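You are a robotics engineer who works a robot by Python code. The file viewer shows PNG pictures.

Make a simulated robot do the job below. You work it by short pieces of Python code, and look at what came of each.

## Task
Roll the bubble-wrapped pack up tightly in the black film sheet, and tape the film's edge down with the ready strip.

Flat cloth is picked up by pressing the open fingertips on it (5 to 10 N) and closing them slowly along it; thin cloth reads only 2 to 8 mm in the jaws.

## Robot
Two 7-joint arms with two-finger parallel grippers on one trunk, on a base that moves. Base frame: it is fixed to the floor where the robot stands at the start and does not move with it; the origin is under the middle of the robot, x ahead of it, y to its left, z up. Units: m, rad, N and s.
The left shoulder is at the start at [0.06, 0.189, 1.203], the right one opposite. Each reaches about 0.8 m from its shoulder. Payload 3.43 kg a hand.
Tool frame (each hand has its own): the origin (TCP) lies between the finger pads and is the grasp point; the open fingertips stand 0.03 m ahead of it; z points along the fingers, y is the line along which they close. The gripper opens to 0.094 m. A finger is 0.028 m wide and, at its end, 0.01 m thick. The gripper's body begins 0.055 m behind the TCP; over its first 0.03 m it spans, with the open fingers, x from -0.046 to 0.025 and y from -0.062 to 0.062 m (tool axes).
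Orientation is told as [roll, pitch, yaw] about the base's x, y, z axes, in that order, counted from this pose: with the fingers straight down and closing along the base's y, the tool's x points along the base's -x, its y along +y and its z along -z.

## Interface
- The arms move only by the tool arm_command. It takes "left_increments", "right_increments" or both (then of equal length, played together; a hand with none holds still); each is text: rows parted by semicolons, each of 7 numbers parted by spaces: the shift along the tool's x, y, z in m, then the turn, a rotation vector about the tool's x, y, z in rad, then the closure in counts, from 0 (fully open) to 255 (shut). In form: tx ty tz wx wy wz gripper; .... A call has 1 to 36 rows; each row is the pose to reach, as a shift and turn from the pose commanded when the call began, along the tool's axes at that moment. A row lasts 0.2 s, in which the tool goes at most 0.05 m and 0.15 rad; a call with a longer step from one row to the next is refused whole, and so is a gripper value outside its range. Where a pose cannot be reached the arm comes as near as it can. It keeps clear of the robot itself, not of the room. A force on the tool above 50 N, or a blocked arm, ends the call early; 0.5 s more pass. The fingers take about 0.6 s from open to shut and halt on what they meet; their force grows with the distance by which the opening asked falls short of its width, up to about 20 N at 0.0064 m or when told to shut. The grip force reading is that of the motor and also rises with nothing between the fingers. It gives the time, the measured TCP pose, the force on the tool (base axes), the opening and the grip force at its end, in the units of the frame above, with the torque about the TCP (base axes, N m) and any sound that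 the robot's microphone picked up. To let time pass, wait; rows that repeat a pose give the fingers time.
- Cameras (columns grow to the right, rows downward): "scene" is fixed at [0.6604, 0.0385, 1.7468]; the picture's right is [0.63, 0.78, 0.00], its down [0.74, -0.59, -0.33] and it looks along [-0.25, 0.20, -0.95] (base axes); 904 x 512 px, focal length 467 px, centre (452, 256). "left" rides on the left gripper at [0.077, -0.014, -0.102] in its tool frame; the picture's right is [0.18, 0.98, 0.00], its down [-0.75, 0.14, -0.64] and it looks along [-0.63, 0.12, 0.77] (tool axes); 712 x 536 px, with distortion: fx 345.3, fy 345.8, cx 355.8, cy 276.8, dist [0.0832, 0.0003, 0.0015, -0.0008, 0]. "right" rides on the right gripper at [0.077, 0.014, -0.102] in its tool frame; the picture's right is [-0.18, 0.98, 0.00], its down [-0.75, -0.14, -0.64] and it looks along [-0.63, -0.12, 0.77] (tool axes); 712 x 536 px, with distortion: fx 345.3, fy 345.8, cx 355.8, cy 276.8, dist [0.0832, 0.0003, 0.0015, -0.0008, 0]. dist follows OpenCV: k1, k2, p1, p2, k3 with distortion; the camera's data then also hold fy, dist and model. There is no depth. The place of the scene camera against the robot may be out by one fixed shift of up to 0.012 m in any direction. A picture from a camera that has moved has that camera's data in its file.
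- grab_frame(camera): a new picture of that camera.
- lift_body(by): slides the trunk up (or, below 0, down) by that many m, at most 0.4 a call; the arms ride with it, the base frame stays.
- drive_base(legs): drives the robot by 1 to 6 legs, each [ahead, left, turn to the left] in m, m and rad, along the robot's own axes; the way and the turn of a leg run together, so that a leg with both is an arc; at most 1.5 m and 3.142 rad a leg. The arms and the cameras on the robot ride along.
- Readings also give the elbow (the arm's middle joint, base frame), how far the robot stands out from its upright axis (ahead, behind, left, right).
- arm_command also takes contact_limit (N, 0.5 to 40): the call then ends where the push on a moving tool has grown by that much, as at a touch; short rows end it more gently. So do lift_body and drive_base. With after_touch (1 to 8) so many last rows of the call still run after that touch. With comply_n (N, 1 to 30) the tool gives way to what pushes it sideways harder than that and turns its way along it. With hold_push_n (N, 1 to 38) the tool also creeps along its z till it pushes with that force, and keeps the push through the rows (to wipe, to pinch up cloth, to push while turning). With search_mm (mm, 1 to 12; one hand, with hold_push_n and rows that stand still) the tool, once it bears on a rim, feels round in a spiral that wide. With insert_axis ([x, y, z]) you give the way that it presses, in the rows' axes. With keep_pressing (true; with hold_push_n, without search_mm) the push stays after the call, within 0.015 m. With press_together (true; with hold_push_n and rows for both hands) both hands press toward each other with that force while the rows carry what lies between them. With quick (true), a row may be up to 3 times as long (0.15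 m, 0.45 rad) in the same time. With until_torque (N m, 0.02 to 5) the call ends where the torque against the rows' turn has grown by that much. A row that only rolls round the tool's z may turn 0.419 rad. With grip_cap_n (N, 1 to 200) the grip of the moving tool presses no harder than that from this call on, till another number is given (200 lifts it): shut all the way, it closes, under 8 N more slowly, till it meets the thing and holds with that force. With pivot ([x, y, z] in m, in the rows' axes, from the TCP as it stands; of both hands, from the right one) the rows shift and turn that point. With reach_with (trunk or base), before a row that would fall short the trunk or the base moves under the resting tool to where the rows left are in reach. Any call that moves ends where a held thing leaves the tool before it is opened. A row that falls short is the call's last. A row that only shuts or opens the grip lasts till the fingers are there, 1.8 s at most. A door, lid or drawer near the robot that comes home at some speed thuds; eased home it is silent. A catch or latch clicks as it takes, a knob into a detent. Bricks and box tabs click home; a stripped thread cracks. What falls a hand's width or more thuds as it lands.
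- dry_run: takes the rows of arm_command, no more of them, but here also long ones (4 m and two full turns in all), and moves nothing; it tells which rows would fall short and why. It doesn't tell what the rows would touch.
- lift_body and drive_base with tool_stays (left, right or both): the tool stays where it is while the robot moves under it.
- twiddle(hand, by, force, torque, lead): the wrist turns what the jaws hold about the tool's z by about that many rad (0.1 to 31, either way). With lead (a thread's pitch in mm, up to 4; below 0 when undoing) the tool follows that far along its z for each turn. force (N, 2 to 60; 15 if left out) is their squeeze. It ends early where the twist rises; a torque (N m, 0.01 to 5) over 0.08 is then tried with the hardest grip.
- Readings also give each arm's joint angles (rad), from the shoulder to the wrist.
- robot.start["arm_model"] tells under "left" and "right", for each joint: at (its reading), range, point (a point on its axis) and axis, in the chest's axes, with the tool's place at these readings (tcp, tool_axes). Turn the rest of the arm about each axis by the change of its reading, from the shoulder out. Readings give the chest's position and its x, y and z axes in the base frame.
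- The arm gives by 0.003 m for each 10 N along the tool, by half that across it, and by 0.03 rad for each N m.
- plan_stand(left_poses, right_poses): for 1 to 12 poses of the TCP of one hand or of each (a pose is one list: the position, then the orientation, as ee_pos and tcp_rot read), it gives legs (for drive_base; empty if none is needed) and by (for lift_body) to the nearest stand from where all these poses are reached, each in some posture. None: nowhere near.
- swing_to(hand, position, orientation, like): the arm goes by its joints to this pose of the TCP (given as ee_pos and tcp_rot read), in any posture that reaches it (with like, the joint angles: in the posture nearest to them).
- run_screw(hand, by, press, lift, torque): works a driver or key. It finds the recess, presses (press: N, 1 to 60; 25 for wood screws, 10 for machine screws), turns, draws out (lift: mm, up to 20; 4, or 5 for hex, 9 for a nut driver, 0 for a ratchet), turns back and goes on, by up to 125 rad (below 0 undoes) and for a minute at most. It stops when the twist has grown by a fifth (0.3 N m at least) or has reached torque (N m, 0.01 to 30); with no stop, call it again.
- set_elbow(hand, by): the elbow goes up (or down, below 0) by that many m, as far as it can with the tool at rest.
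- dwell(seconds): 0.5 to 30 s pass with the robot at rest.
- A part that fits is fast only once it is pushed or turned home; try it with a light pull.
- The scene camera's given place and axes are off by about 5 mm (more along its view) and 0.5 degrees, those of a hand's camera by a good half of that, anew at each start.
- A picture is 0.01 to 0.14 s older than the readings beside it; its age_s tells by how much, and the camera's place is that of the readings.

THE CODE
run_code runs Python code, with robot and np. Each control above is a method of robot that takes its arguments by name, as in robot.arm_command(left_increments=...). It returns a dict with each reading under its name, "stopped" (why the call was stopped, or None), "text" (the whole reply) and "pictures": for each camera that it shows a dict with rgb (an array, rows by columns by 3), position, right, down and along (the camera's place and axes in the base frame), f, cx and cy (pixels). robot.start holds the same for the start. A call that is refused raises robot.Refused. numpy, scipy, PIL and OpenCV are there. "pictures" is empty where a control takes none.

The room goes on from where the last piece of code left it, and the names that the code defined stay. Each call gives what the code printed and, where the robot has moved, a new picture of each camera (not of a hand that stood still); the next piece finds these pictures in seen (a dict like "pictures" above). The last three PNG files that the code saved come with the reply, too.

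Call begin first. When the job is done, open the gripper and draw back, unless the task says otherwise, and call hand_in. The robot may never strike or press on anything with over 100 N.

Request:
begin()

```text
The code runs in /workdir/runs/start0.
time_s: 0.0
left_ee_pos: [0.4621, 0.2298, 1.0153]
left_tcp_rot: [-0.001, 0.002, 0.0]
left_wrist_force: [-0.3, 0.3, -0.5]
left_moment: [0.0, -0.01, -0.02]
left_gripper_width: 0.0936
left_finger_force: 0.0
left_joint angles: [0.099, 0.51, 0.33, 1.688, 0.0, 0.614, -0.099]
left_elbow: [0.2783, 0.2117, 1.4201]
right_ee_pos: [0.3333, -0.1062, 0.9831]
right_tcp_rot: [0.0, 0.001, 0.001]
right_wrist_force: [0.2, 0.2, -0.1]
right_moment: [0.04, 0.0, -0.01]
right_gripper_width: 0.094
right_finger_force: 0.1
right_joint angles: [-0.293, 0.307, 0.473, 2.115, 0.0, 0.246, 0.295]
right_elbow: [0.2359, -0.1386, 1.4446]
trunk travel left (down, up): [-0.775, 0.215]
robot x, y, heading: [-0.0011, 0.0013, -0.002]
stands out: [0.509, 0.23, 0.292, 0.27]
chest position: [0.0026, -0.0005, 1.2017]
chest axes: [[1.0, 0.0, -0.0016], [0.0, 1.0, -0.0004], [0.0016, 0.0004, 1.0]]
at 0 s; pictures: scene, right, left
```

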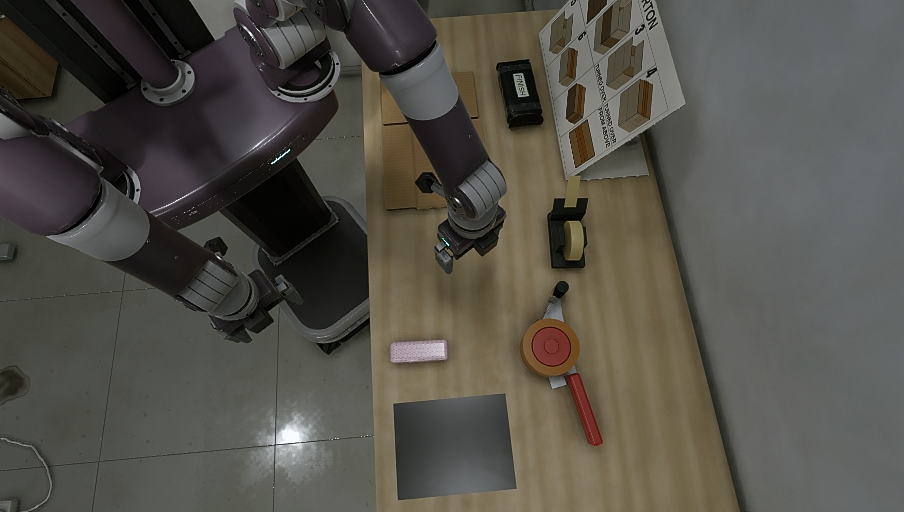

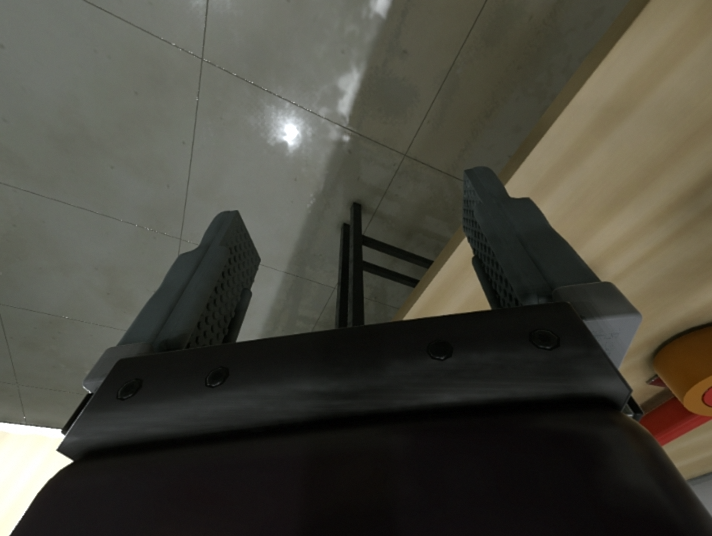

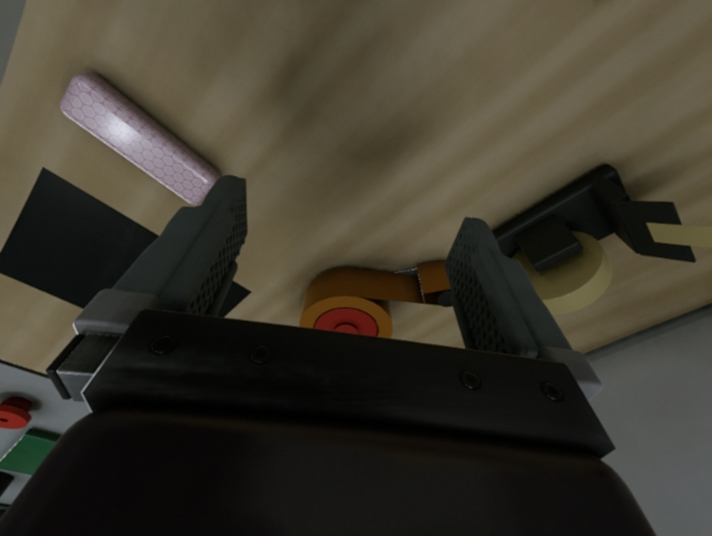

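```python
import numpy as np, cv2, json, os
from PIL import Image
print(robot.start.keys())
for k,v in robot.start.items():
    if k not in ('pictures','text'): print(k, v)
for k,p in robot.start['pictures'].items():
    print(k, {a:b for a,b in p.items() if a!='rgb'})
print(os.getcwd(), os.listdir('.'))
im=robot.start['pictures']['scene']['rgb']
Image.fromarray(im[150:512,340:720]).resize((380*3,362*3),Image.LANCZOS).save('a.png')
Image.fromarray(im[0:280,440:720]).resize((280*4,280*4),Image.LANCZOS).save('b.png')
```

```text
dict_keys(['stopped', 'text', 'time_s', 'left_ee_pos', 'left_tcp_rot', 'left_wrist_force', 'left_moment', 'left_gripper_width', 'left_finger_force', 'left_joint angles', 'left_elbow', 'right_ee_pos', 'right_tcp_rot', 'right_wrist_force', 'right_moment', 'right_gripper_width', 'right_finger_force', 'right_joint angles', 'right_elbow', 'trunk travel left (down, up)', 'robot x, y, heading', 'stands out', 'chest position', 'chest axes', 'pictures', 'arm_model'])
stopped None
time_s 0.0
left_ee_pos [0.4621, 0.2298, 1.0153]
left_tcp_rot [-0.001, 0.002, 0.0]
left_wrist_force [-0.3, 0.3, -0.5]
left_moment [0.0, -0.01, -0.02]
left_gripper_width 0.0936
left_finger_force 0.0
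left_joint angles [0.099, 0.51, 0.33, 1.688, 0.0, 0.614, -0.099]
left_elbow [0.2783, 0.2117, 1.4201]
right_ee_pos [0.3333, -0.1062, 0.9831]
right_tcp_rot [0.0, 0.001, 0.001]
right_wrist_force [0.2, 0.2, -0.1]
right_moment [0.04, 0.0, -0.01]
right_gripper_width 0.094
right_finger_force 0.1
right_joint angles [-0.293, 0.307, 0.473, 2.115, 0.0, 0.246, 0.295]
right_elbow [0.2359, -0.1386, 1.4446]
trunk travel left (down, up) [-0.775, 0.215]
robot x, y, heading [-0.0011, 0.0013, -0.002]
stands out [0.509, 0.23, 0.292, 0.27]
chest position [0.0026, -0.0005, 1.2017]
chest axes [[1.0, 0.0, -0.0016], [0.0, 1.0, -0.0004], [0.0016, 0.0004, 1.0]]
arm_model {'left': {'at': [0.10018, 0.50964, 0.32899, 1.68843, 0.0, 0.61401, -0.10018], 'range': [[-2.25147, 2.25147], [-0.31416, 2.70526], [-0.45379, 1.65806], [0.03491, 2.56563], [-2.86234, 2.86234], [-2.00713, 0.95993], [-3.00197, 3.00197]], 'point': [[0.0582, 0.1884, -0.0994], [0.0581, 0.1884, 0.0006], [0.1349, 0.1961, 0.1393], [0.2753, 0.2102, 0.2198], [0.3533, 0.218, 0.1692], [0.459, 0.2287, 0.0191], [0.4592, 0.2287, -0.0509]], 'axis': [[-0.0016, -0.0004, 1.0], [-0.1, 0.995, 0.0002], [-0.1, 0.995, 0.0002], [-0.1, 0.995, 0.0002], [-0.575, -0.058, 0.8161], [-0.1, 0.995, 0.0002], [-0.0021, -0.0004, 1.0]], 'slides': [False, False, False, False, False, False, False], 'tcp': [0.4595, 0.2287, -0.1859], 'tool_axes': [[-1.0, 0.0001, -0.0021], [0.0001, 1.0, 0.0004], [0.0021, 0.0004, -1.0]]}, 'right': {'at': [-0.29374, 0.30648, 0.47264, 2.11516, -0.0007, 0.24679, 0.29426], 'range': [[-2.25147, 2.25147], [-0.31416, 2.70526], [-0.45379, 1.65806], [0.03491, 2.56563], [-2.86234, 2.86234], [-2.00713, 0.95993], [-3.00197, 3.00197]], 'point': [[0.0582, -0.1893, -0.0996], [0.0581, -0.1893, 0.0004], [0.1037, -0.1755, 0.1519], [0.2339, -0.1361, 0.2407], [0.2865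, -0.1202, 0.1654], [0.3299, -0.1071, -0.0129], [0.3301, -0.107, -0.0829]], 'axis': [[0.0016, 0.0004, -1.0], [-0.2895, 0.9572, -0.0001], [-0.2895, 0.9572, -0.0001], [-0.2895, 0.9572, -0.0001], [0.236, 0.0713, -0.9691], [-0.2902, 0.957, -0.0003], [0.0023, 0.0004, -1.0]], 'slides': [False, False, False, False, False, False, False], 'tcp': [0.3304, -0.107, -0.2179], 'tool_axes': [[-1.0, -0.0001, -0.0023], [-0.0001, 1.0, 0.0004], [0.0023, 0.0004, -1.0]]}}
scene {'position': array([0.6604, 0.0385, 1.7468]), 'right': array([0.6281, 0.7781, 0.    ]), 'down': array([ 0.7357, -0.5939, -0.3255]), 'along': array([-0.2533,  0.2044, -0.9455]), 'f': 466.7, 'cx': 452.0, 'cy': 256.0, 'age_s': 0.029}
right {'position': array([ 0.2566, -0.0911,  1.0851]), 'right': array([1.852e-01, 9.827e-01, 1.000e-04]), 'down': array([ 0.7538, -0.142 ,  0.6417]), 'along': array([ 0.6305, -0.1188, -0.767 ]), 'f': 345.3, 'cx': 355.8, 'cy': 276.8, 'fy': 345.8, 'dist': array([ 0.0832,  0.0003,  0.0015, -0.0008,  0.    ]), 'model': 'radial', 'age_s': 0.015}
left {'position': array([0.3847, 0.2139, 1.1162]), 'right': array([-1.841e-01,  9.829e-01, -8.000e-04]), 'down': array([0.7527, 0.1414, 0.643 ]), 'along': array([ 0.6322,  0.1178, -0.7658]), 'f': 345.3, 'cx': 355.8, 'cy': 276.8, 'fy': 345.8, 'dist': array([ 0.0832,  0.0003,  0.0015, -0.0008,  0.    ]), 'model': 'radial', 'age_s': 0.04}
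/workdir/runs/start0 ['now.json', '.link', '.new', '.mark', '.shown', 'printed.txt', 'pics']
at 0 s; pictures: a.png, b.png
```

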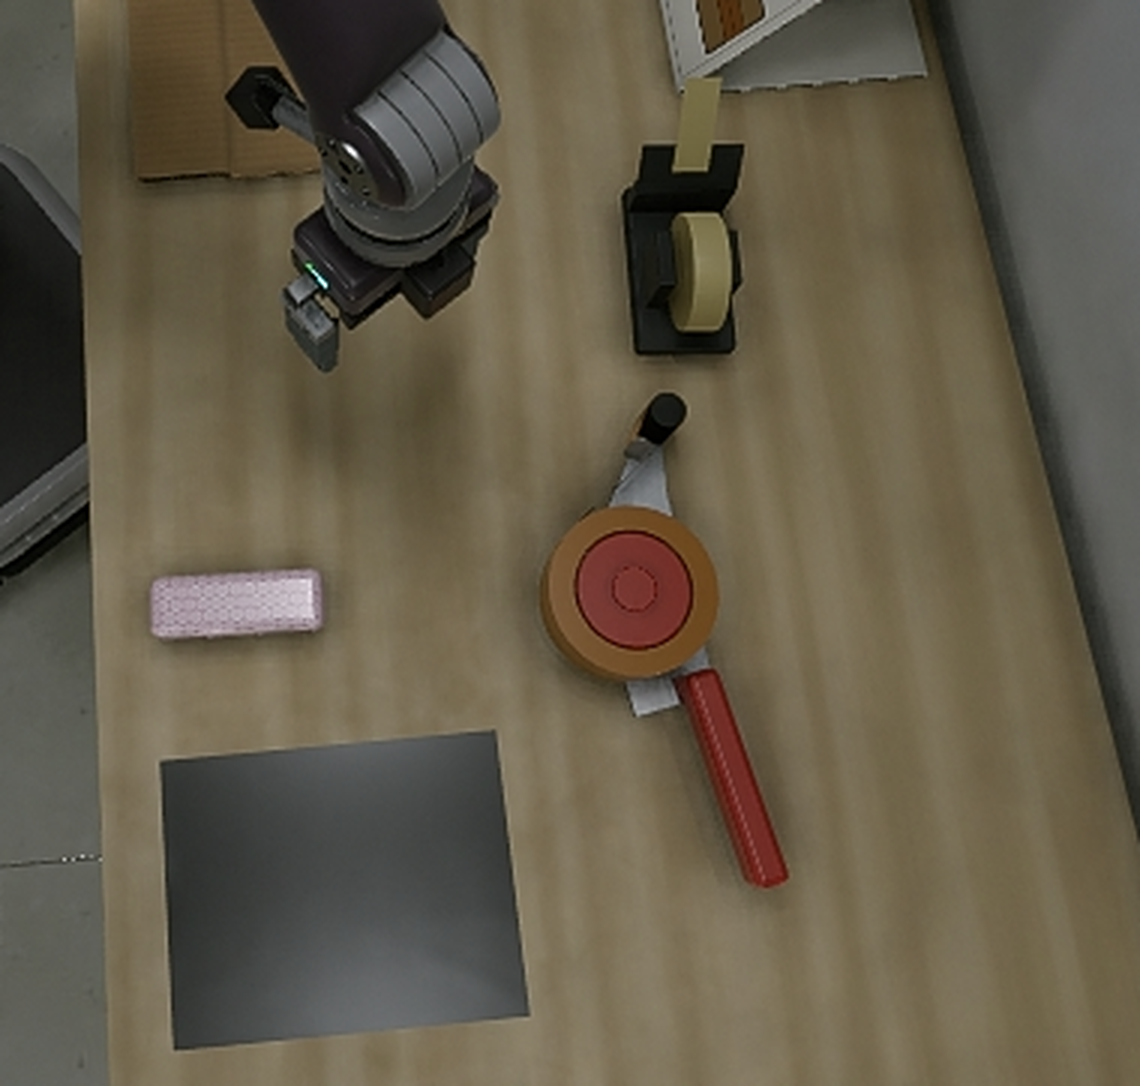

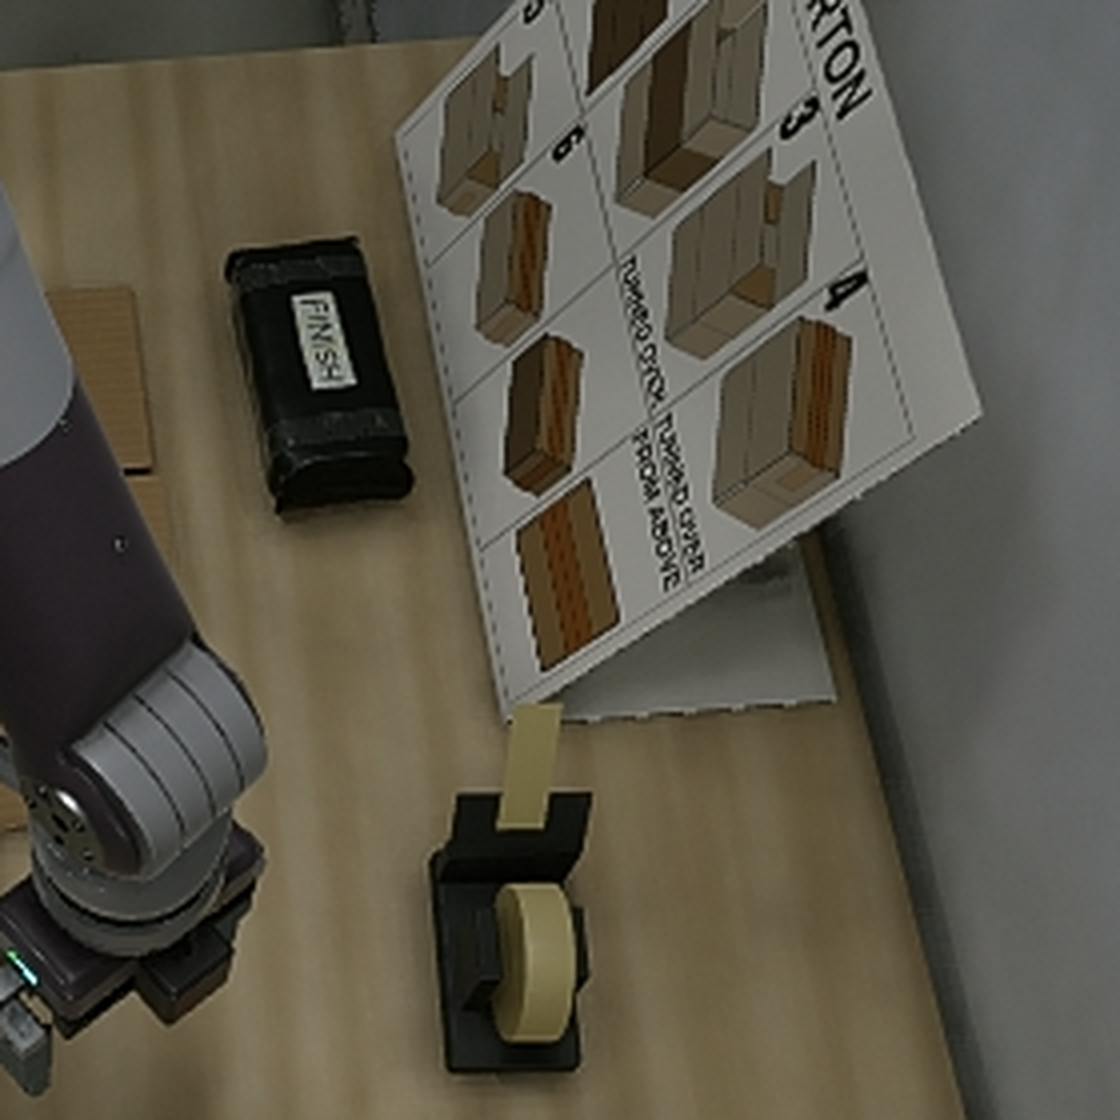

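```python
from scipy.spatial.transform import Rotation as Rot
np.set_printoptions(precision=4, suppress=True)
def camK(p):
    return np.array([[p['f'],0,p['cx']],[0,p.get('fy',p['f']),p['cy']],[0,0,1.]]), np.array(p.get('dist',np.zeros(5)),float)
def camR(p): return np.array([p['right'],p['down'],p['along']],float)
def ray(p,u,v):
    K,d=camK(p)
    x,y=cv2.undistortPoints(np.array([[[u,v]]],float),K,d)[0,0]
    r=camR(p).T@np.array([x,y,1.]); return np.array(p['position'],float), r/np.linalg.norm(r)
def onz(p,u,v,z):
    o,r=ray(p,u,v); return o+r*(z-o[2])/r[2]
def proj(p,X):
    K,d=camK(p); X=np.atleast_2d(np.array(X,float))
    Xc=(X-np.array(p['position']))@camR(p).T
    return cv2.projectPoints(Xc,np.zeros(3),np.zeros(3),K,d)[0][:,0]
def tri(obs):
    A=np.zeros((3,3));b=np.zeros(3);rs=[]
    for p,u,v in obs:
        o,r=ray(p,u,v);M=np.eye(3)-np.outer(r,r);A+=M;b+=M@o;rs.append((o,M))
    X=np.linalg.solve(A,b); return X,np.array([np.linalg.norm(M@(X-o)) for o,M in rs])
def crop(p,x0,y0,x1,y1,s=3,name='a.png',gamma=1.0):
    im=p['rgb'] if isinstance(p,dict) else p
    im=im[y0:y1,x0:x1]
    if gamma!=1: im=(255*(im/255.)**gamma).astype(np.uint8)
    Image.fromarray(im).resize((im.shape[1]*s,im.shape[0]*s),Image.LANCZOS).save(name)
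P0=robot.start['pictures']; S0=P0['scene']; L0=P0['left']
print('sheet corner', tri([(S0,393.5,403.7),(L0,44,167.5)]))
print('sheet corner', tri([(S0,505.3,393.7),(L0,251,292)]))
print('sheet corner', tri([(S0,398,500),(L0,-5,268)]))
print('reel', tri([(S0,551.5,346.3),(L0,346,328)]))
print('strip root', tri([(S0,565,207),(L0,646,223)]), tri([(S0,576,207),(L0,654,242)]))
for z in (0.80,0.82,0.84):
    print(z,[onz(S0,*q,z) for q in [(393.5,403.7),(505.3,393.7),(516.3,488.7),(398,500)]])
    print(' edge',[onz(S0,*q,z) for q in [(364,80),(376,510)]])
crop(L0,0,40,300,380,3,'a.png',0.7); crop(L0,450,130,712,350,4,'b.png',0.7)
```

```text
sheet corner (array([ 0.5708, -0.0348,  0.801 ]), array([0.0002, 0.0002]))
sheet corner (array([0.6917, 0.1431, 0.803 ]), array([0.0025, 0.0025]))
sheet corner (array([ 0.7101, -0.1291,  0.7954]), array([0.0005, 0.0005]))
reel (array([0.6805, 0.2612, 0.8523]), array([0.0037, 0.0037]))
strip root (array([0.491 , 0.4739, 0.8669]), array([0.0044, 0.0044])) (array([0.5055, 0.491 , 0.8684]), array([0.0043, 0.0043]))
0.8 [array([ 0.5708, -0.0347,  0.8   ]), array([0.6927, 0.1458, 0.8   ]), array([0.8314, 0.0517, 0.8   ]), array([ 0.7102, -0.1279,  0.8   ])]
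 edge [array([-0.0867,  0.3626,  0.8   ]), array([ 0.6982, -0.1686,  0.8   ])]
0.82 [array([ 0.5727, -0.0332,  0.82  ]), array([0.692 , 0.1435, 0.82  ]), array([0.8278, 0.0515, 0.82  ]), array([ 0.7091, -0.1244,  0.82  ])]
 edge [array([-0.0709,  0.3558,  0.82  ]), array([ 0.6974, -0.1642,  0.82  ])]
0.84 [array([ 0.5746, -0.0316,  0.84  ]), array([0.6913, 0.1413, 0.84  ]), array([0.8242, 0.0512, 0.84  ]), array([ 0.7081, -0.1209,  0.84  ])]
 edge [array([-0.0551,  0.3489,  0.84  ]), array([ 0.6966, -0.1598,  0.84  ])]
at 0 s; pictures: a.png, b.png
```

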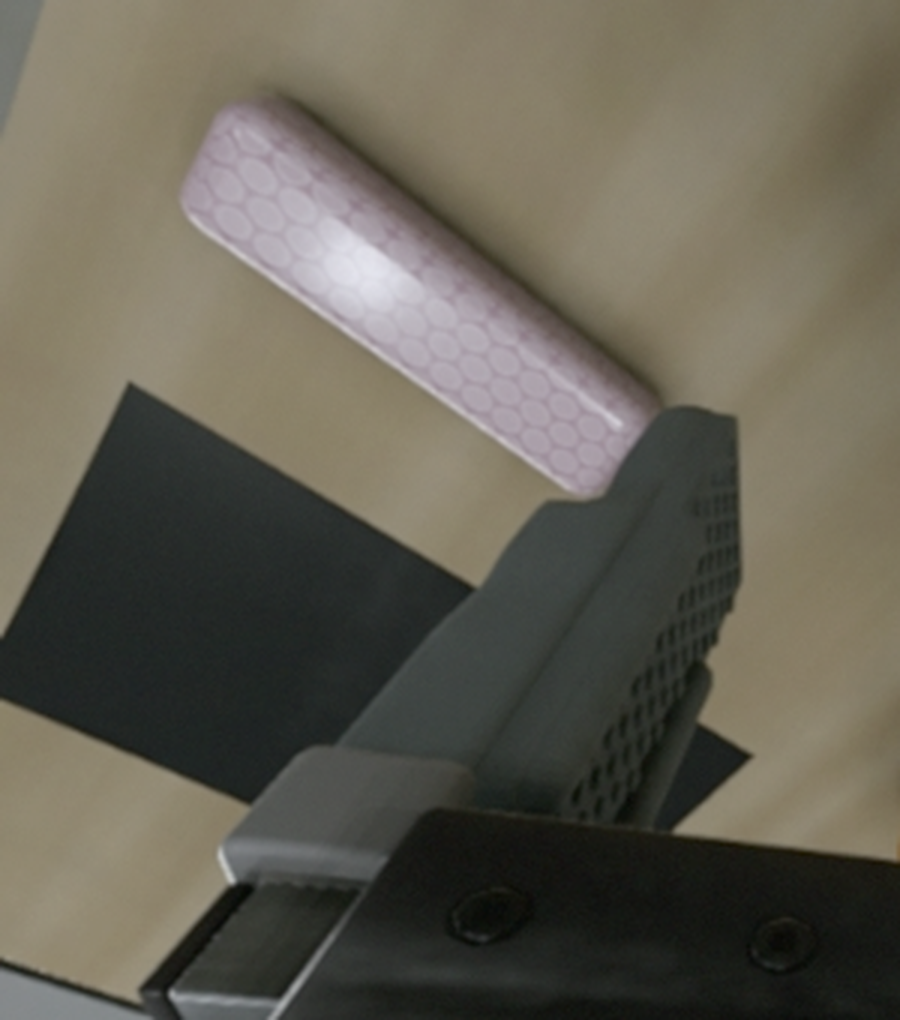

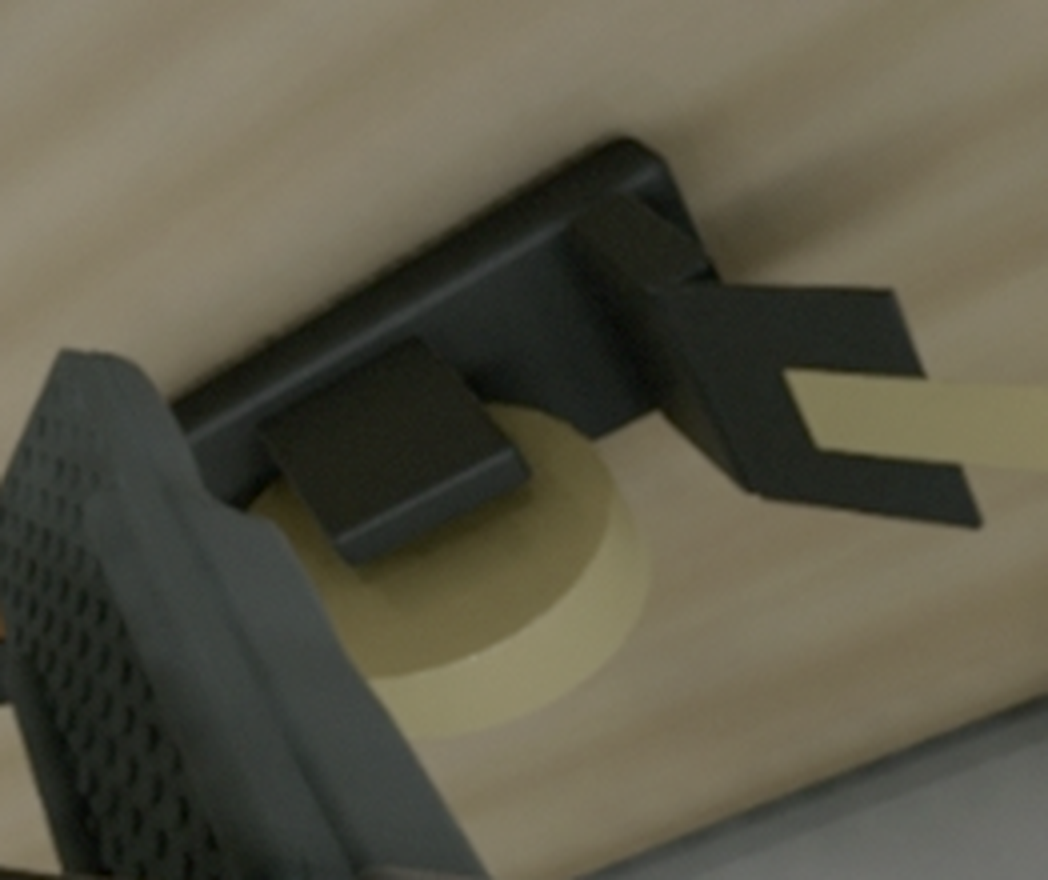

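```python
TH=np.radians(55.9)
U=np.array([np.cos(TH),np.sin(TH),0]);V=np.array([-np.sin(TH),np.cos(TH),0]);Z=np.array([0,0,1.])
RT=np.array([U,V,Z]).T   # table->base
def T(X): return np.array(X)@RT     # base -> table coords
def B(x): return np.array(x)@RT.T   # table -> base
R0=np.diag([-1.,1,-1])
def rpy2R(r): return Rot.from_euler('xyz',r).as_matrix()@R0
def R2rpy(R): return Rot.from_matrix(R@R0).as_euler('xyz')
for n,q,z in [('cable',(50,480),0),('cable',(30,445),0),('cable',(5,510),0),('stain',(10,385),0),('thing',(5,252),0),('base corner',(325,345),0.1),('base corner',(325,335),0.25),('base',(345,205),0.25),('base',(255,255),0.25),('wood',(50,95),0)]:
    X=onz(S0,*q,z); print(n,X,T(X))
for q in [(393.5,403.7),(505.3,393.7),(516.3,488.7),(398,500)]: print('sheet',T(onz(S0,*q,0.8)))
for q in [(391,343),(447,340),(447,359),(391,362)]: print('pack',T(onz(S0,*q,0.82)))
for q in [(561,289),(597,443),(522,348),(579,348)]: print('gun',T(onz(S0,*q,0.84)))
for q in [(567,178),(648,175),(540,33)]: print('sign',T(onz(S0,*q,0.80)))
R0c=P0['right']
for q in [(357,204),(345,224)]: print('leg foot',T(onz(R0c,*q,0.0)))
print(proj(S0,B([[-0.06,-0.55,0],[-0.36,-0.85,0],[-0.36,-0.25,0],[0.24,-0.85,0]])))
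```

```text
cable [-0.0391 -1.152   0.    ] [-0.9759 -0.6135  0.    ]
cable [-0.1881 -1.1609  0.    ] [-1.0667 -0.4951  0.    ]
cable [-0.0468 -1.306  -0.    ] [-1.1076 -0.6935 -0.    ]
stain [-0.4274 -1.1368  0.    ] [-1.1809 -0.2834  0.    ]
thing [-0.9354 -0.9542  0.    ] [-1.3146  0.2395  0.    ]
base corner [ 0.1964 -0.1586  0.1   ] [-0.0213 -0.2515  0.1   ]
base corner [ 0.2121 -0.1229  0.25  ] [ 0.0172 -0.2445  0.25  ]
base [-0.1254  0.188   0.25  ] [0.0854 0.2093 0.25  ]
base [-0.1634 -0.156   0.25  ] [-0.2208  0.0479  0.25  ]
wood [-1.537  -0.5086  0.    ] [-1.2828  0.9876  0.    ]
sheet [ 0.2913 -0.4921  0.8   ]
sheet [ 0.5091 -0.4918  0.8   ]
sheet [ 0.5089 -0.6594  0.8   ]
sheet [ 0.2922 -0.6598  0.8   ]
pack [ 0.2936 -0.3782  0.82  ]
pack [ 0.4042 -0.3816  0.82  ]
pack [ 0.4013 -0.4184  0.82  ]
pack [ 0.2921 -0.415   0.82  ]
gun [ 0.6403 -0.3023  0.84  ]
gun [ 0.6592 -0.592   0.84  ]
gun [ 0.5468 -0.4121  0.84  ]
gun [ 0.6561 -0.4213  0.84  ]
sign [ 0.706  -0.0353  0.8   ]
sign [ 0.8915 -0.0432  0.8   ]
sign [0.7054 0.3841 0.8   ]
leg foot [ 0.3022 -0.7925  0.    ]
leg foot [ 0.2942 -0.8831  0.    ]
[[320.8273 435.8552]
 [228.0021 542.0422]
 [239.6905 356.304 ]
 [411.3446 524.6035]]
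at 0 s; pictures: none, as the robot has not moved
```

```python
last=robot.start
def show(r,hands=('left','right')):
    global last; last=r
    s='t=%.1f stop=%s'%(r['time_s'],r['stopped'])
    for h in hands:
        if h+'_ee_pos' in r:
            s+='\n %s T=%s z=%s F=%s w=%.4f gf=%.1f'%(h,T(r[h+'_ee_pos']),T(rpy2R(r[h+'_tcp_rot'])[:,2]).round(2),T(r[h+'_wrist_force']).round(1),r[h+'_gripper_width'],r[h+'_finger_force'])
    print(s)
d=-0.09*U
r=robot.drive_base(legs=[[d[0],d[1],0],[0,0,TH],[0,-0.56,0]])
print(r['text']); show(r)
```

```text
time_s: 6.5
left_ee_pos: [0.4799, 0.1235, 1.014]
left_tcp_rot: [-0.003, 0.002, 0.972]
left_wrist_force: [0.7, 0.5, -0.1]
left_moment: [0.04, -0.01, 0.01]
left_gripper_width: 0.0936
left_finger_force: 0.0
left_joint angles: [0.099, 0.511, 0.328, 1.686, 0.0, 0.616, -0.099]
left_elbow: [0.3916, -0.0403, 1.4206]
right_ee_pos: [0.6841, -0.1736, 0.9832]
right_tcp_rot: [-0.003, -0.001, 0.973]
right_wrist_force: [-0.2, -0.3, 0.0]
right_moment: [-0.02, -0.02, -0.01]
right_gripper_width: 0.094
right_finger_force: 0.1
right_joint angles: [-0.293, 0.307, 0.471, 2.114, 0.0, 0.25, 0.293]
right_elbow: [0.6536, -0.271, 1.4415]
trunk travel left (down, up): [-0.775, 0.215]
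robot x, y, heading: [0.4111, -0.3915, 0.97]
stands out: [0.509, 0.258, 0.293, 0.269]
chest position: [0.4097, -0.3877, 1.2027]
chest axes: [[0.5629, 0.8265, -0.0017], [-0.8265, 0.5629, -0.0017], [-0.0004, 0.0024, 1.0]]
t=6.5 stop=None
 left T=[ 0.3713 -0.3281  1.014 ] z=[-0. -0. -1.] F=[ 0.8 -0.3 -0.1] w=0.0936 gf=0.0
 right T=[ 0.2398 -0.6638  0.9832] z=[ 0. -0. -1.] F=[-0.4 -0.   0. ] w=0.0940 gf=0.1
at 7 s; pictures: scene, right, left
```

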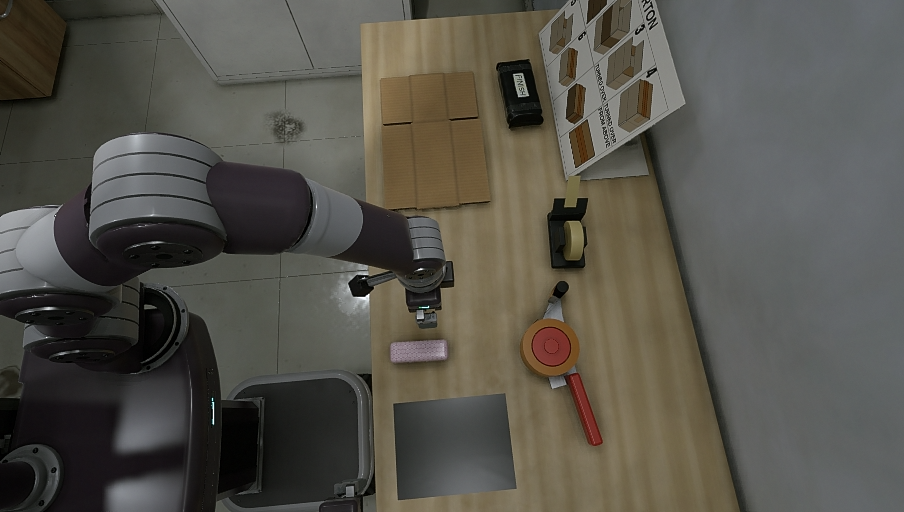

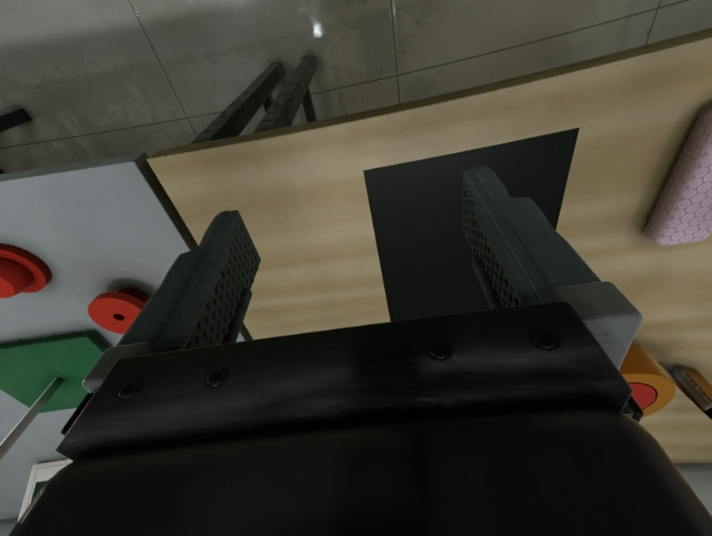

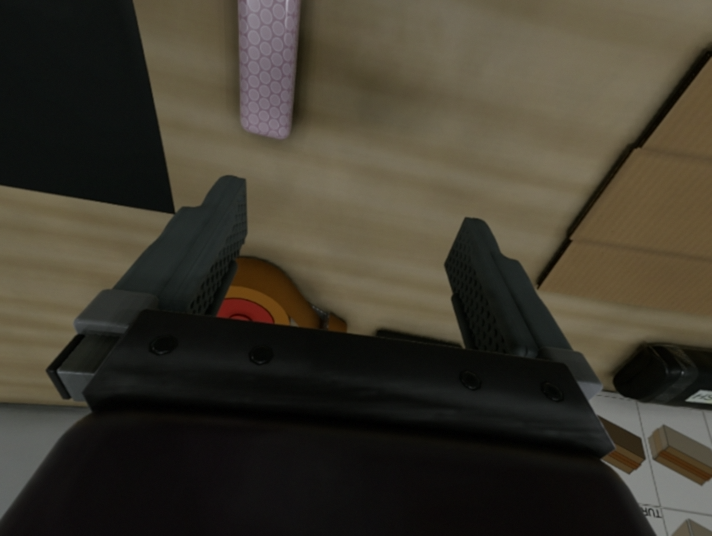

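```python
def Rt(roll=0,pitch=0,yaw=0):  # degrees about table u,v,z
    return Rot.from_euler('xyz',[roll,pitch,yaw],degrees=True).as_matrix()@R0
def meas(h,r=None):
    r=r or last
    return T(r[h+'_ee_pos']), RT.T@rpy2R(r[h+'_tcp_rot'])
CMD={};GR={'left':0,'right':0}
def sync(h=None):
    for k in ([h] if h else ['left','right']): CMD[k]=meas(k)
sync()
def w2c(w): return float(np.clip(255*(1-w/0.094),0,255))
def interp(p0,Ra,g0,wps,v,w):
    out=[]
    for wp in wps:
        p1=np.array(wp[0],float) if wp[0] is not None else p0
        Rb=wp[1] if len(wp)>1 and wp[1] is not None else Ra
        g1=wp[2] if len(wp)>2 and wp[2] is not None else g0
        rv=Rot.from_matrix(Ra.T@Rb).as_rotvec()
        n=max(1,int(np.ceil(np.linalg.norm(p1-p0)/v-1e-9)),int(np.ceil(np.linalg.norm(rv)/w-1e-9)))
        if len(wp)>3: n=max(n,wp[3])
        for i in range(1,n+1):
            s=i/n; out.append((p0+(p1-p0)*s,Ra@Rot.from_rotvec(rv*s).as_matrix(),g0+(g1-g0)*s))
        p0,Ra,g0=p1,Rb,g1
    return out
def rows(h,seq):
    p0,Ra=CMD[h]
    return '; '.join(' '.join('%.5f'%x for x in [*(Ra.T@(p-p0)),*Rot.from_matrix(Ra.T@R).as_rotvec()])+' %d'%round(g) for p,R,g in seq)
def play(seqs,quiet=False,**kw):
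    global last
    n=max(len(s) for s in seqs.values())
    seqs={h:s+[s[-1]]*(n-len(s)) for h,s in seqs.items()}
    for i in range(0,n,36):
        r=robot.arm_command(**{h+'_increments':rows(h,s[i:i+36]) for h,s in seqs.items()},**kw)
        last=r
        for h,s in seqs.items():
            e=s[i:i+36][-1]; GR[h]=e[2]
            if r['stopped'] or 'hold_push_n' in kw: sync(h)
            else:
                CMD[h]=(e[0],e[1]); err=np.linalg.norm(meas(h)[0]-e[0])
                if err>0.004: print('  !! %s off by %.4f'%(h,err))
        if r['stopped']: break
    extra=[l for l in r['text'].split('\n') if not any(l.startswith(k) for k in ('time_s','left_','right_','trunk travel','robot x','stands out','chest'))]
    if extra and not quiet: print('  >>',' | '.join(extra))
    if not quiet: show(r,list(seqs))
    return r
def go(h,*wps,v=0.03,w=0.12,**kw):
    return play({h:interp(*CMD[h],GR[h],wps,v,w)},**kw)
def go2(lw,rw,v=0.03,w=0.12,**kw):
    return play({'left':interp(*CMD['left'],GR['left'],lw,v,w),'right':interp(*CMD['right'],GR['right'],rw,v,w)},**kw)
def dry(h,*wps,v=0.5,w=0.8):
    r=robot.dry_run(**{h+'_increments':rows(h,interp(*CMD[h],GR[h],wps,v,w))}); print(r['text']); return r
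def grab(c):
    r=robot.grab_frame(camera=c); return r['pictures'][c]
def triT(obs):
    X,e=tri(obs); return T(X),e
def onzT(p,u,v,z): return T(onz(p,u,v,z))
def projT(p,x): return proj(p,B(np.atleast_2d(x)))
S1=seen['scene'];L1=seen['left'];R1=seen['right']
r=go2([([0.30,-0.36,0.93],Rt(0,10,0))],[([0.36,-0.58,0.98],Rt(0,15,0))])
print(r['text'])
```

```text
>> left joints allow a turn about the tool's z of: [2.967, -2.967] | right joints allow a turn about the tool's z of: [2.618, -3.142]
t=8.7 stop=None
 left T=[ 0.2989 -0.3621  0.9306] z=[-0.17 -0.   -0.99] F=[ 0.2 -0.5 -0.1] w=0.0936 gf=0.1
 right T=[ 0.3602 -0.5801  0.98  ] z=[-0.26  0.   -0.96] F=[-0.3 -0.2 -0.6] w=0.0940 gf=0.0
time_s: 8.7
left_ee_pos: [0.4674, 0.0445, 0.9306]
left_tcp_rot: [-0.001, 0.172, 0.975]
left_wrist_force: [0.5, -0.1, -0.1]
left_moment: [-0.01, -0.03, 0.01]
left_gripper_width: 0.0936
left_finger_force: 0.1
left_joint angles: [0.023, 0.613, 0.456, 1.754, -0.007, 0.49, -0.016]
left_elbow: [0.4206, -0.0263, 1.3796]
right_ee_pos: [0.6823, -0.0269, 0.98]
right_tcp_rot: [0.0, 0.266, 0.973]
right_wrist_force: [0.0, -0.4, -0.6]
right_moment: [-0.01, -0.02, 0.03]
right_gripper_width: 0.094
right_finger_force: 0.0
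right_joint angles: [-0.358, 0.841, 0.192, 1.396, 0.112, 0.963, 0.281]
right_elbow: [0.6607, -0.1819, 1.359]
left joints allow a turn about the tool's z of: [2.967, -2.967]
right joints allow a turn about the tool's z of: [2.618, -3.142]
trunk travel left (down, up): [-0.775, 0.215]
robot x, y, heading: [0.411, -0.3915, 0.97]
stands out: [0.56, 0.258, 0.266, 0.273]
chest position: [0.4118, -0.3884, 1.2027]
chest axes: [[0.5629, 0.8265, -0.002], [-0.8265, 0.5629, -0.0005], [0.0007, 0.0019, 1.0]]
at 9 s; pictures: scene, right, left
```

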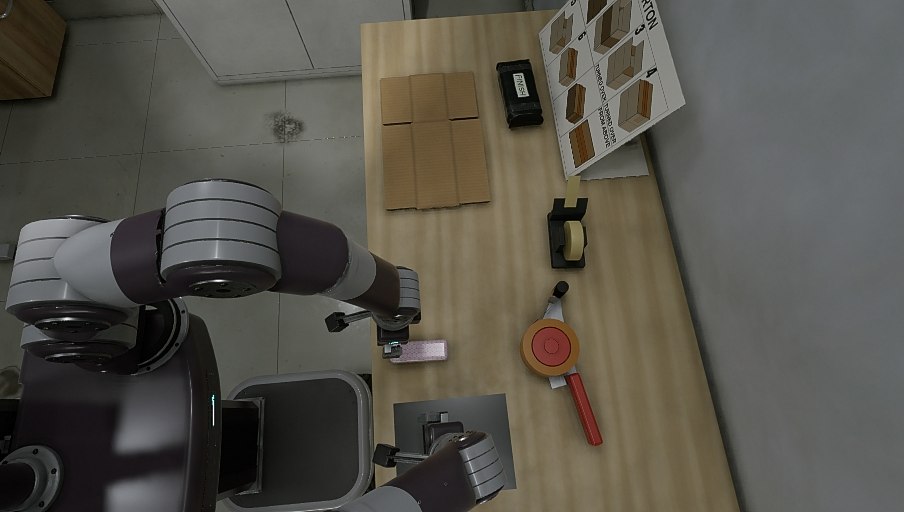

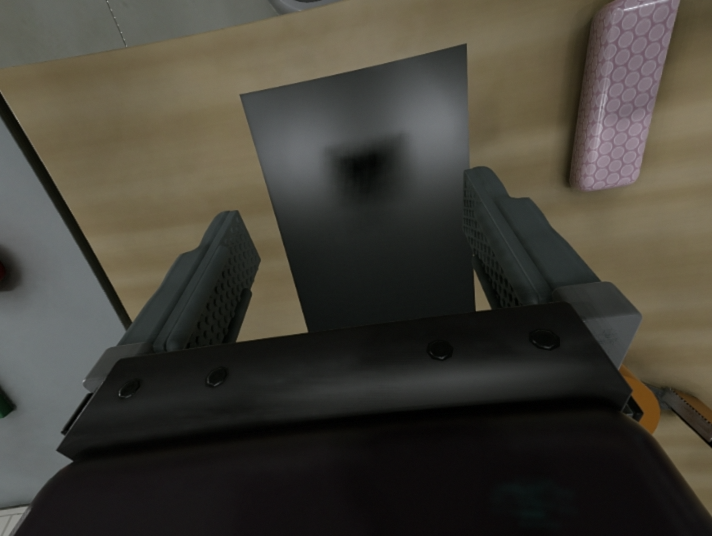

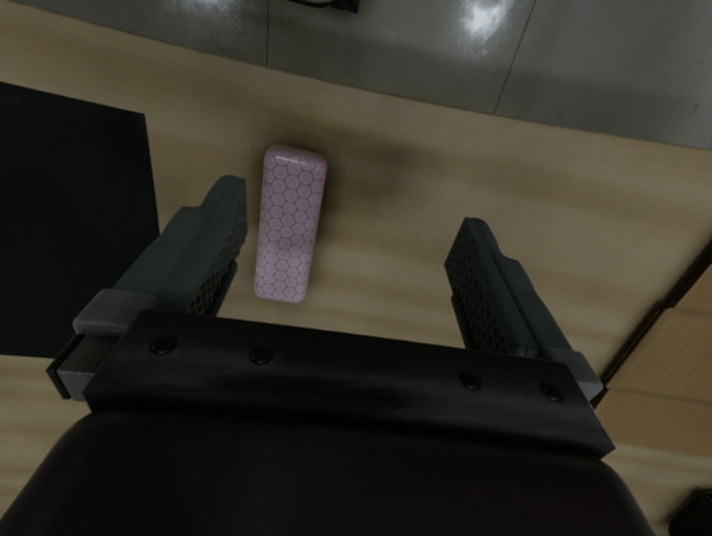

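```python
S2=seen['scene'];L2=seen['left'];R2=seen['right']
print('near-left',triT([(L0,44,167.5),(R1,578.5,128),(R2,467,43.5),(L2,144.5,113.5)]))
print('near-right',triT([(R1,363,170),(R2,240,95),(S0,398,500)]))
print('far-left',triT([(L0,251,292),(L1,174.5,213),(S0,505.3,393.7)]))
go('left',([0.32,-0.30,1.02],Rt(0,10,0)),([0.53,-0.12,1.02],Rt(0,0,0)))
L3=grab('left')
go('left',([0.57,-0.10,0.96],Rt(0,-15,0)))
```

```text
near-left (array([ 0.2864, -0.4948,  0.7949]), array([0.0037, 0.0009, 0.0022, 0.0023]))
near-right (array([ 0.2872, -0.6644,  0.7909]), array([0.001 , 0.0042, 0.0051]))
far-left (array([ 0.5058, -0.4928,  0.7995]), array([0.0027, 0.0029, 0.0034]))
  !! left off by 0.1239
  >> left hand out of reach, approached as far as the arm can: row 10 (row 10: joint 6 at its end (1 is at the shoulder); short by 0.011 m and 0.0 rad) | left joints allow a turn about the tool's z of: [2.618, -3.316]
t=12.0 stop=None
 left T=[ 0.4354 -0.2     1.019 ] z=[-0.07  0.   -1.  ] F=[-0.4 -0.3  0.3] w=0.0936 gf=0.0
  !! left off by 0.1282
  >> left joints allow a turn about the tool's z of: [2.443, -3.491]
t=13.1 stop=None
 left T=[ 0.471  -0.1814  0.9584] z=[ 0.19  0.   -0.98] F=[ 0.5  0.3 -0.5] w=0.0936 gf=0.0
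at 13 s; pictures: scene, left
```

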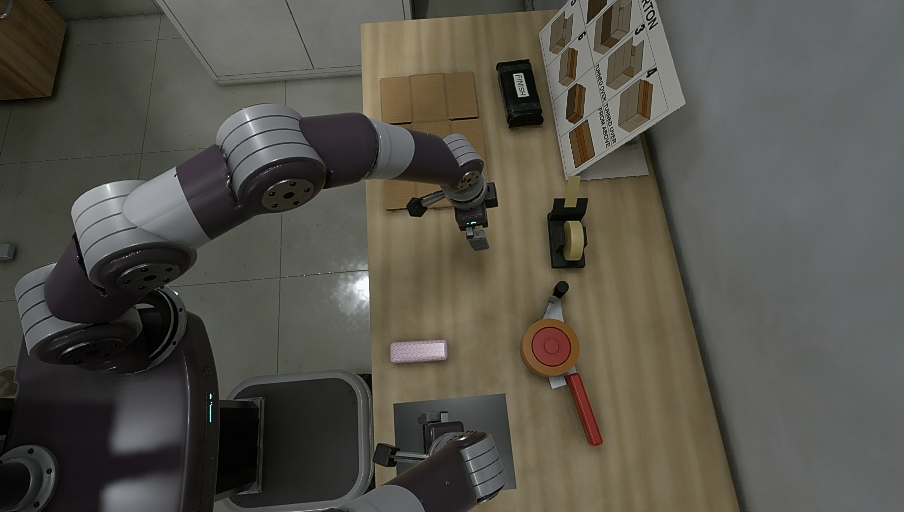

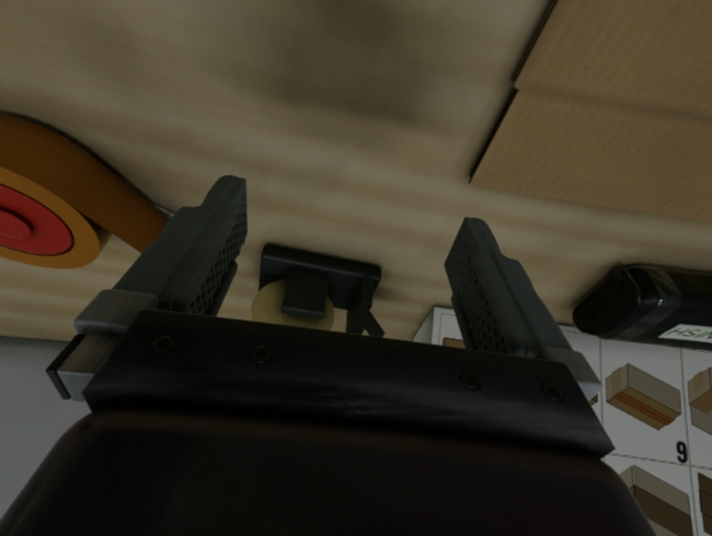

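```python
class Short(Exception): pass
def play(seqs,quiet=False,tol=0.012,**kw):
    global last
    n=max(len(s) for s in seqs.values())
    seqs={h:s+[s[-1]]*(n-len(s)) for h,s in seqs.items()}
    bad=False
    for i in range(0,n,36):
        r=robot.arm_command(**{h+'_increments':rows(h,s[i:i+36]) for h,s in seqs.items()},**kw)
        last=r
        for h,s in seqs.items():
            e=s[i:i+36][-1]; GR[h]=e[2]
            if r['stopped'] or 'hold_push_n' in kw: sync(h)
            else:
                CMD[h]=(e[0],e[1]); err=np.linalg.norm(meas(h)[0]-e[0])
                if err>0.004: print('  !! %s off by %.4f'%(h,err))
                if err>tol or 'out of reach' in r['text']: sync(h); bad=True
        if r['stopped'] or bad: break
    extra=[l for l in r['text'].split('\n') if 'joints allow' not in l and not any(l.startswith(k) for k in ('time_s','left_','right_','trunk travel','robot x','stands out','chest'))]
    if extra: print('  >>',' | '.join(extra))
    if not quiet or bad or r['stopped']: show(r,list(seqs))
    if bad or (r['stopped'] and 'contact_limit' not in kw): raise Short(str(r['stopped']))
    return r
sync()
r=robot.lift_body(by=0.08,tool_stays='both'); show(r); sync()
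dry('left',([0.56,-0.12,0.96],Rt(0,-35,0)))
print(robot.plan_stand(left_poses=[[*B([0.68,-0.09,0.90]),*R2rpy(RT@Rt(-45,0,0))]]))
```

```text
t=14.7 stop=None
 left T=[ 0.4722 -0.1811  0.9578] z=[ 0.19  0.01 -0.98] F=[ 0.6  0.3 -0.1] w=0.0936 gf=0.1
 right T=[ 0.3604 -0.5798  0.9797] z=[-0.26  0.   -0.96] F=[-0.1 -0.1  0.1] w=0.0940 gf=0.1
every row is in reach
{'stopped': None, 'text': 'legs: [[0.375, 0.225, 0.0]]\nby: 0.0', 'legs': [[0.375, 0.225, 0.0]], 'by': 0.0, 'pictures': {}}
at 15 s; pictures: scene
```

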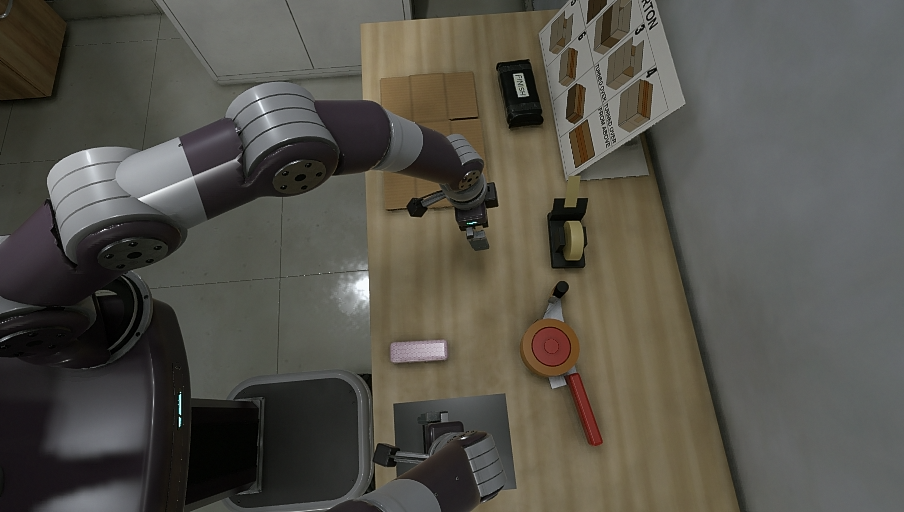

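```python
go('left',([0.54,-0.13,0.97],Rt(0,-35,0)))
L4=grab('left')
go('left',([0.57,-0.12,0.92],Rt(0,-60,0)))
L5=grab('left')
crop(L4,200,120,560,380,3,'a.png',0.7);crop(L5,200,120,560,380,3,'b.png',0.7)
```

```text
t=16.0 stop=None
 left T=[ 0.5383 -0.1307  0.9688] z=[ 0.57 -0.   -0.82] F=[ 0.3 -1.1  0. ] w=0.0936 gf=0.0
t=17.3 stop=None
 left T=[ 0.5691 -0.1202  0.9198] z=[ 0.87 -0.   -0.5 ] F=[-0.6  0.6  0.4] w=0.0936 gf=0.0
at 17 s; pictures: scene, left, a.png, b.png
```

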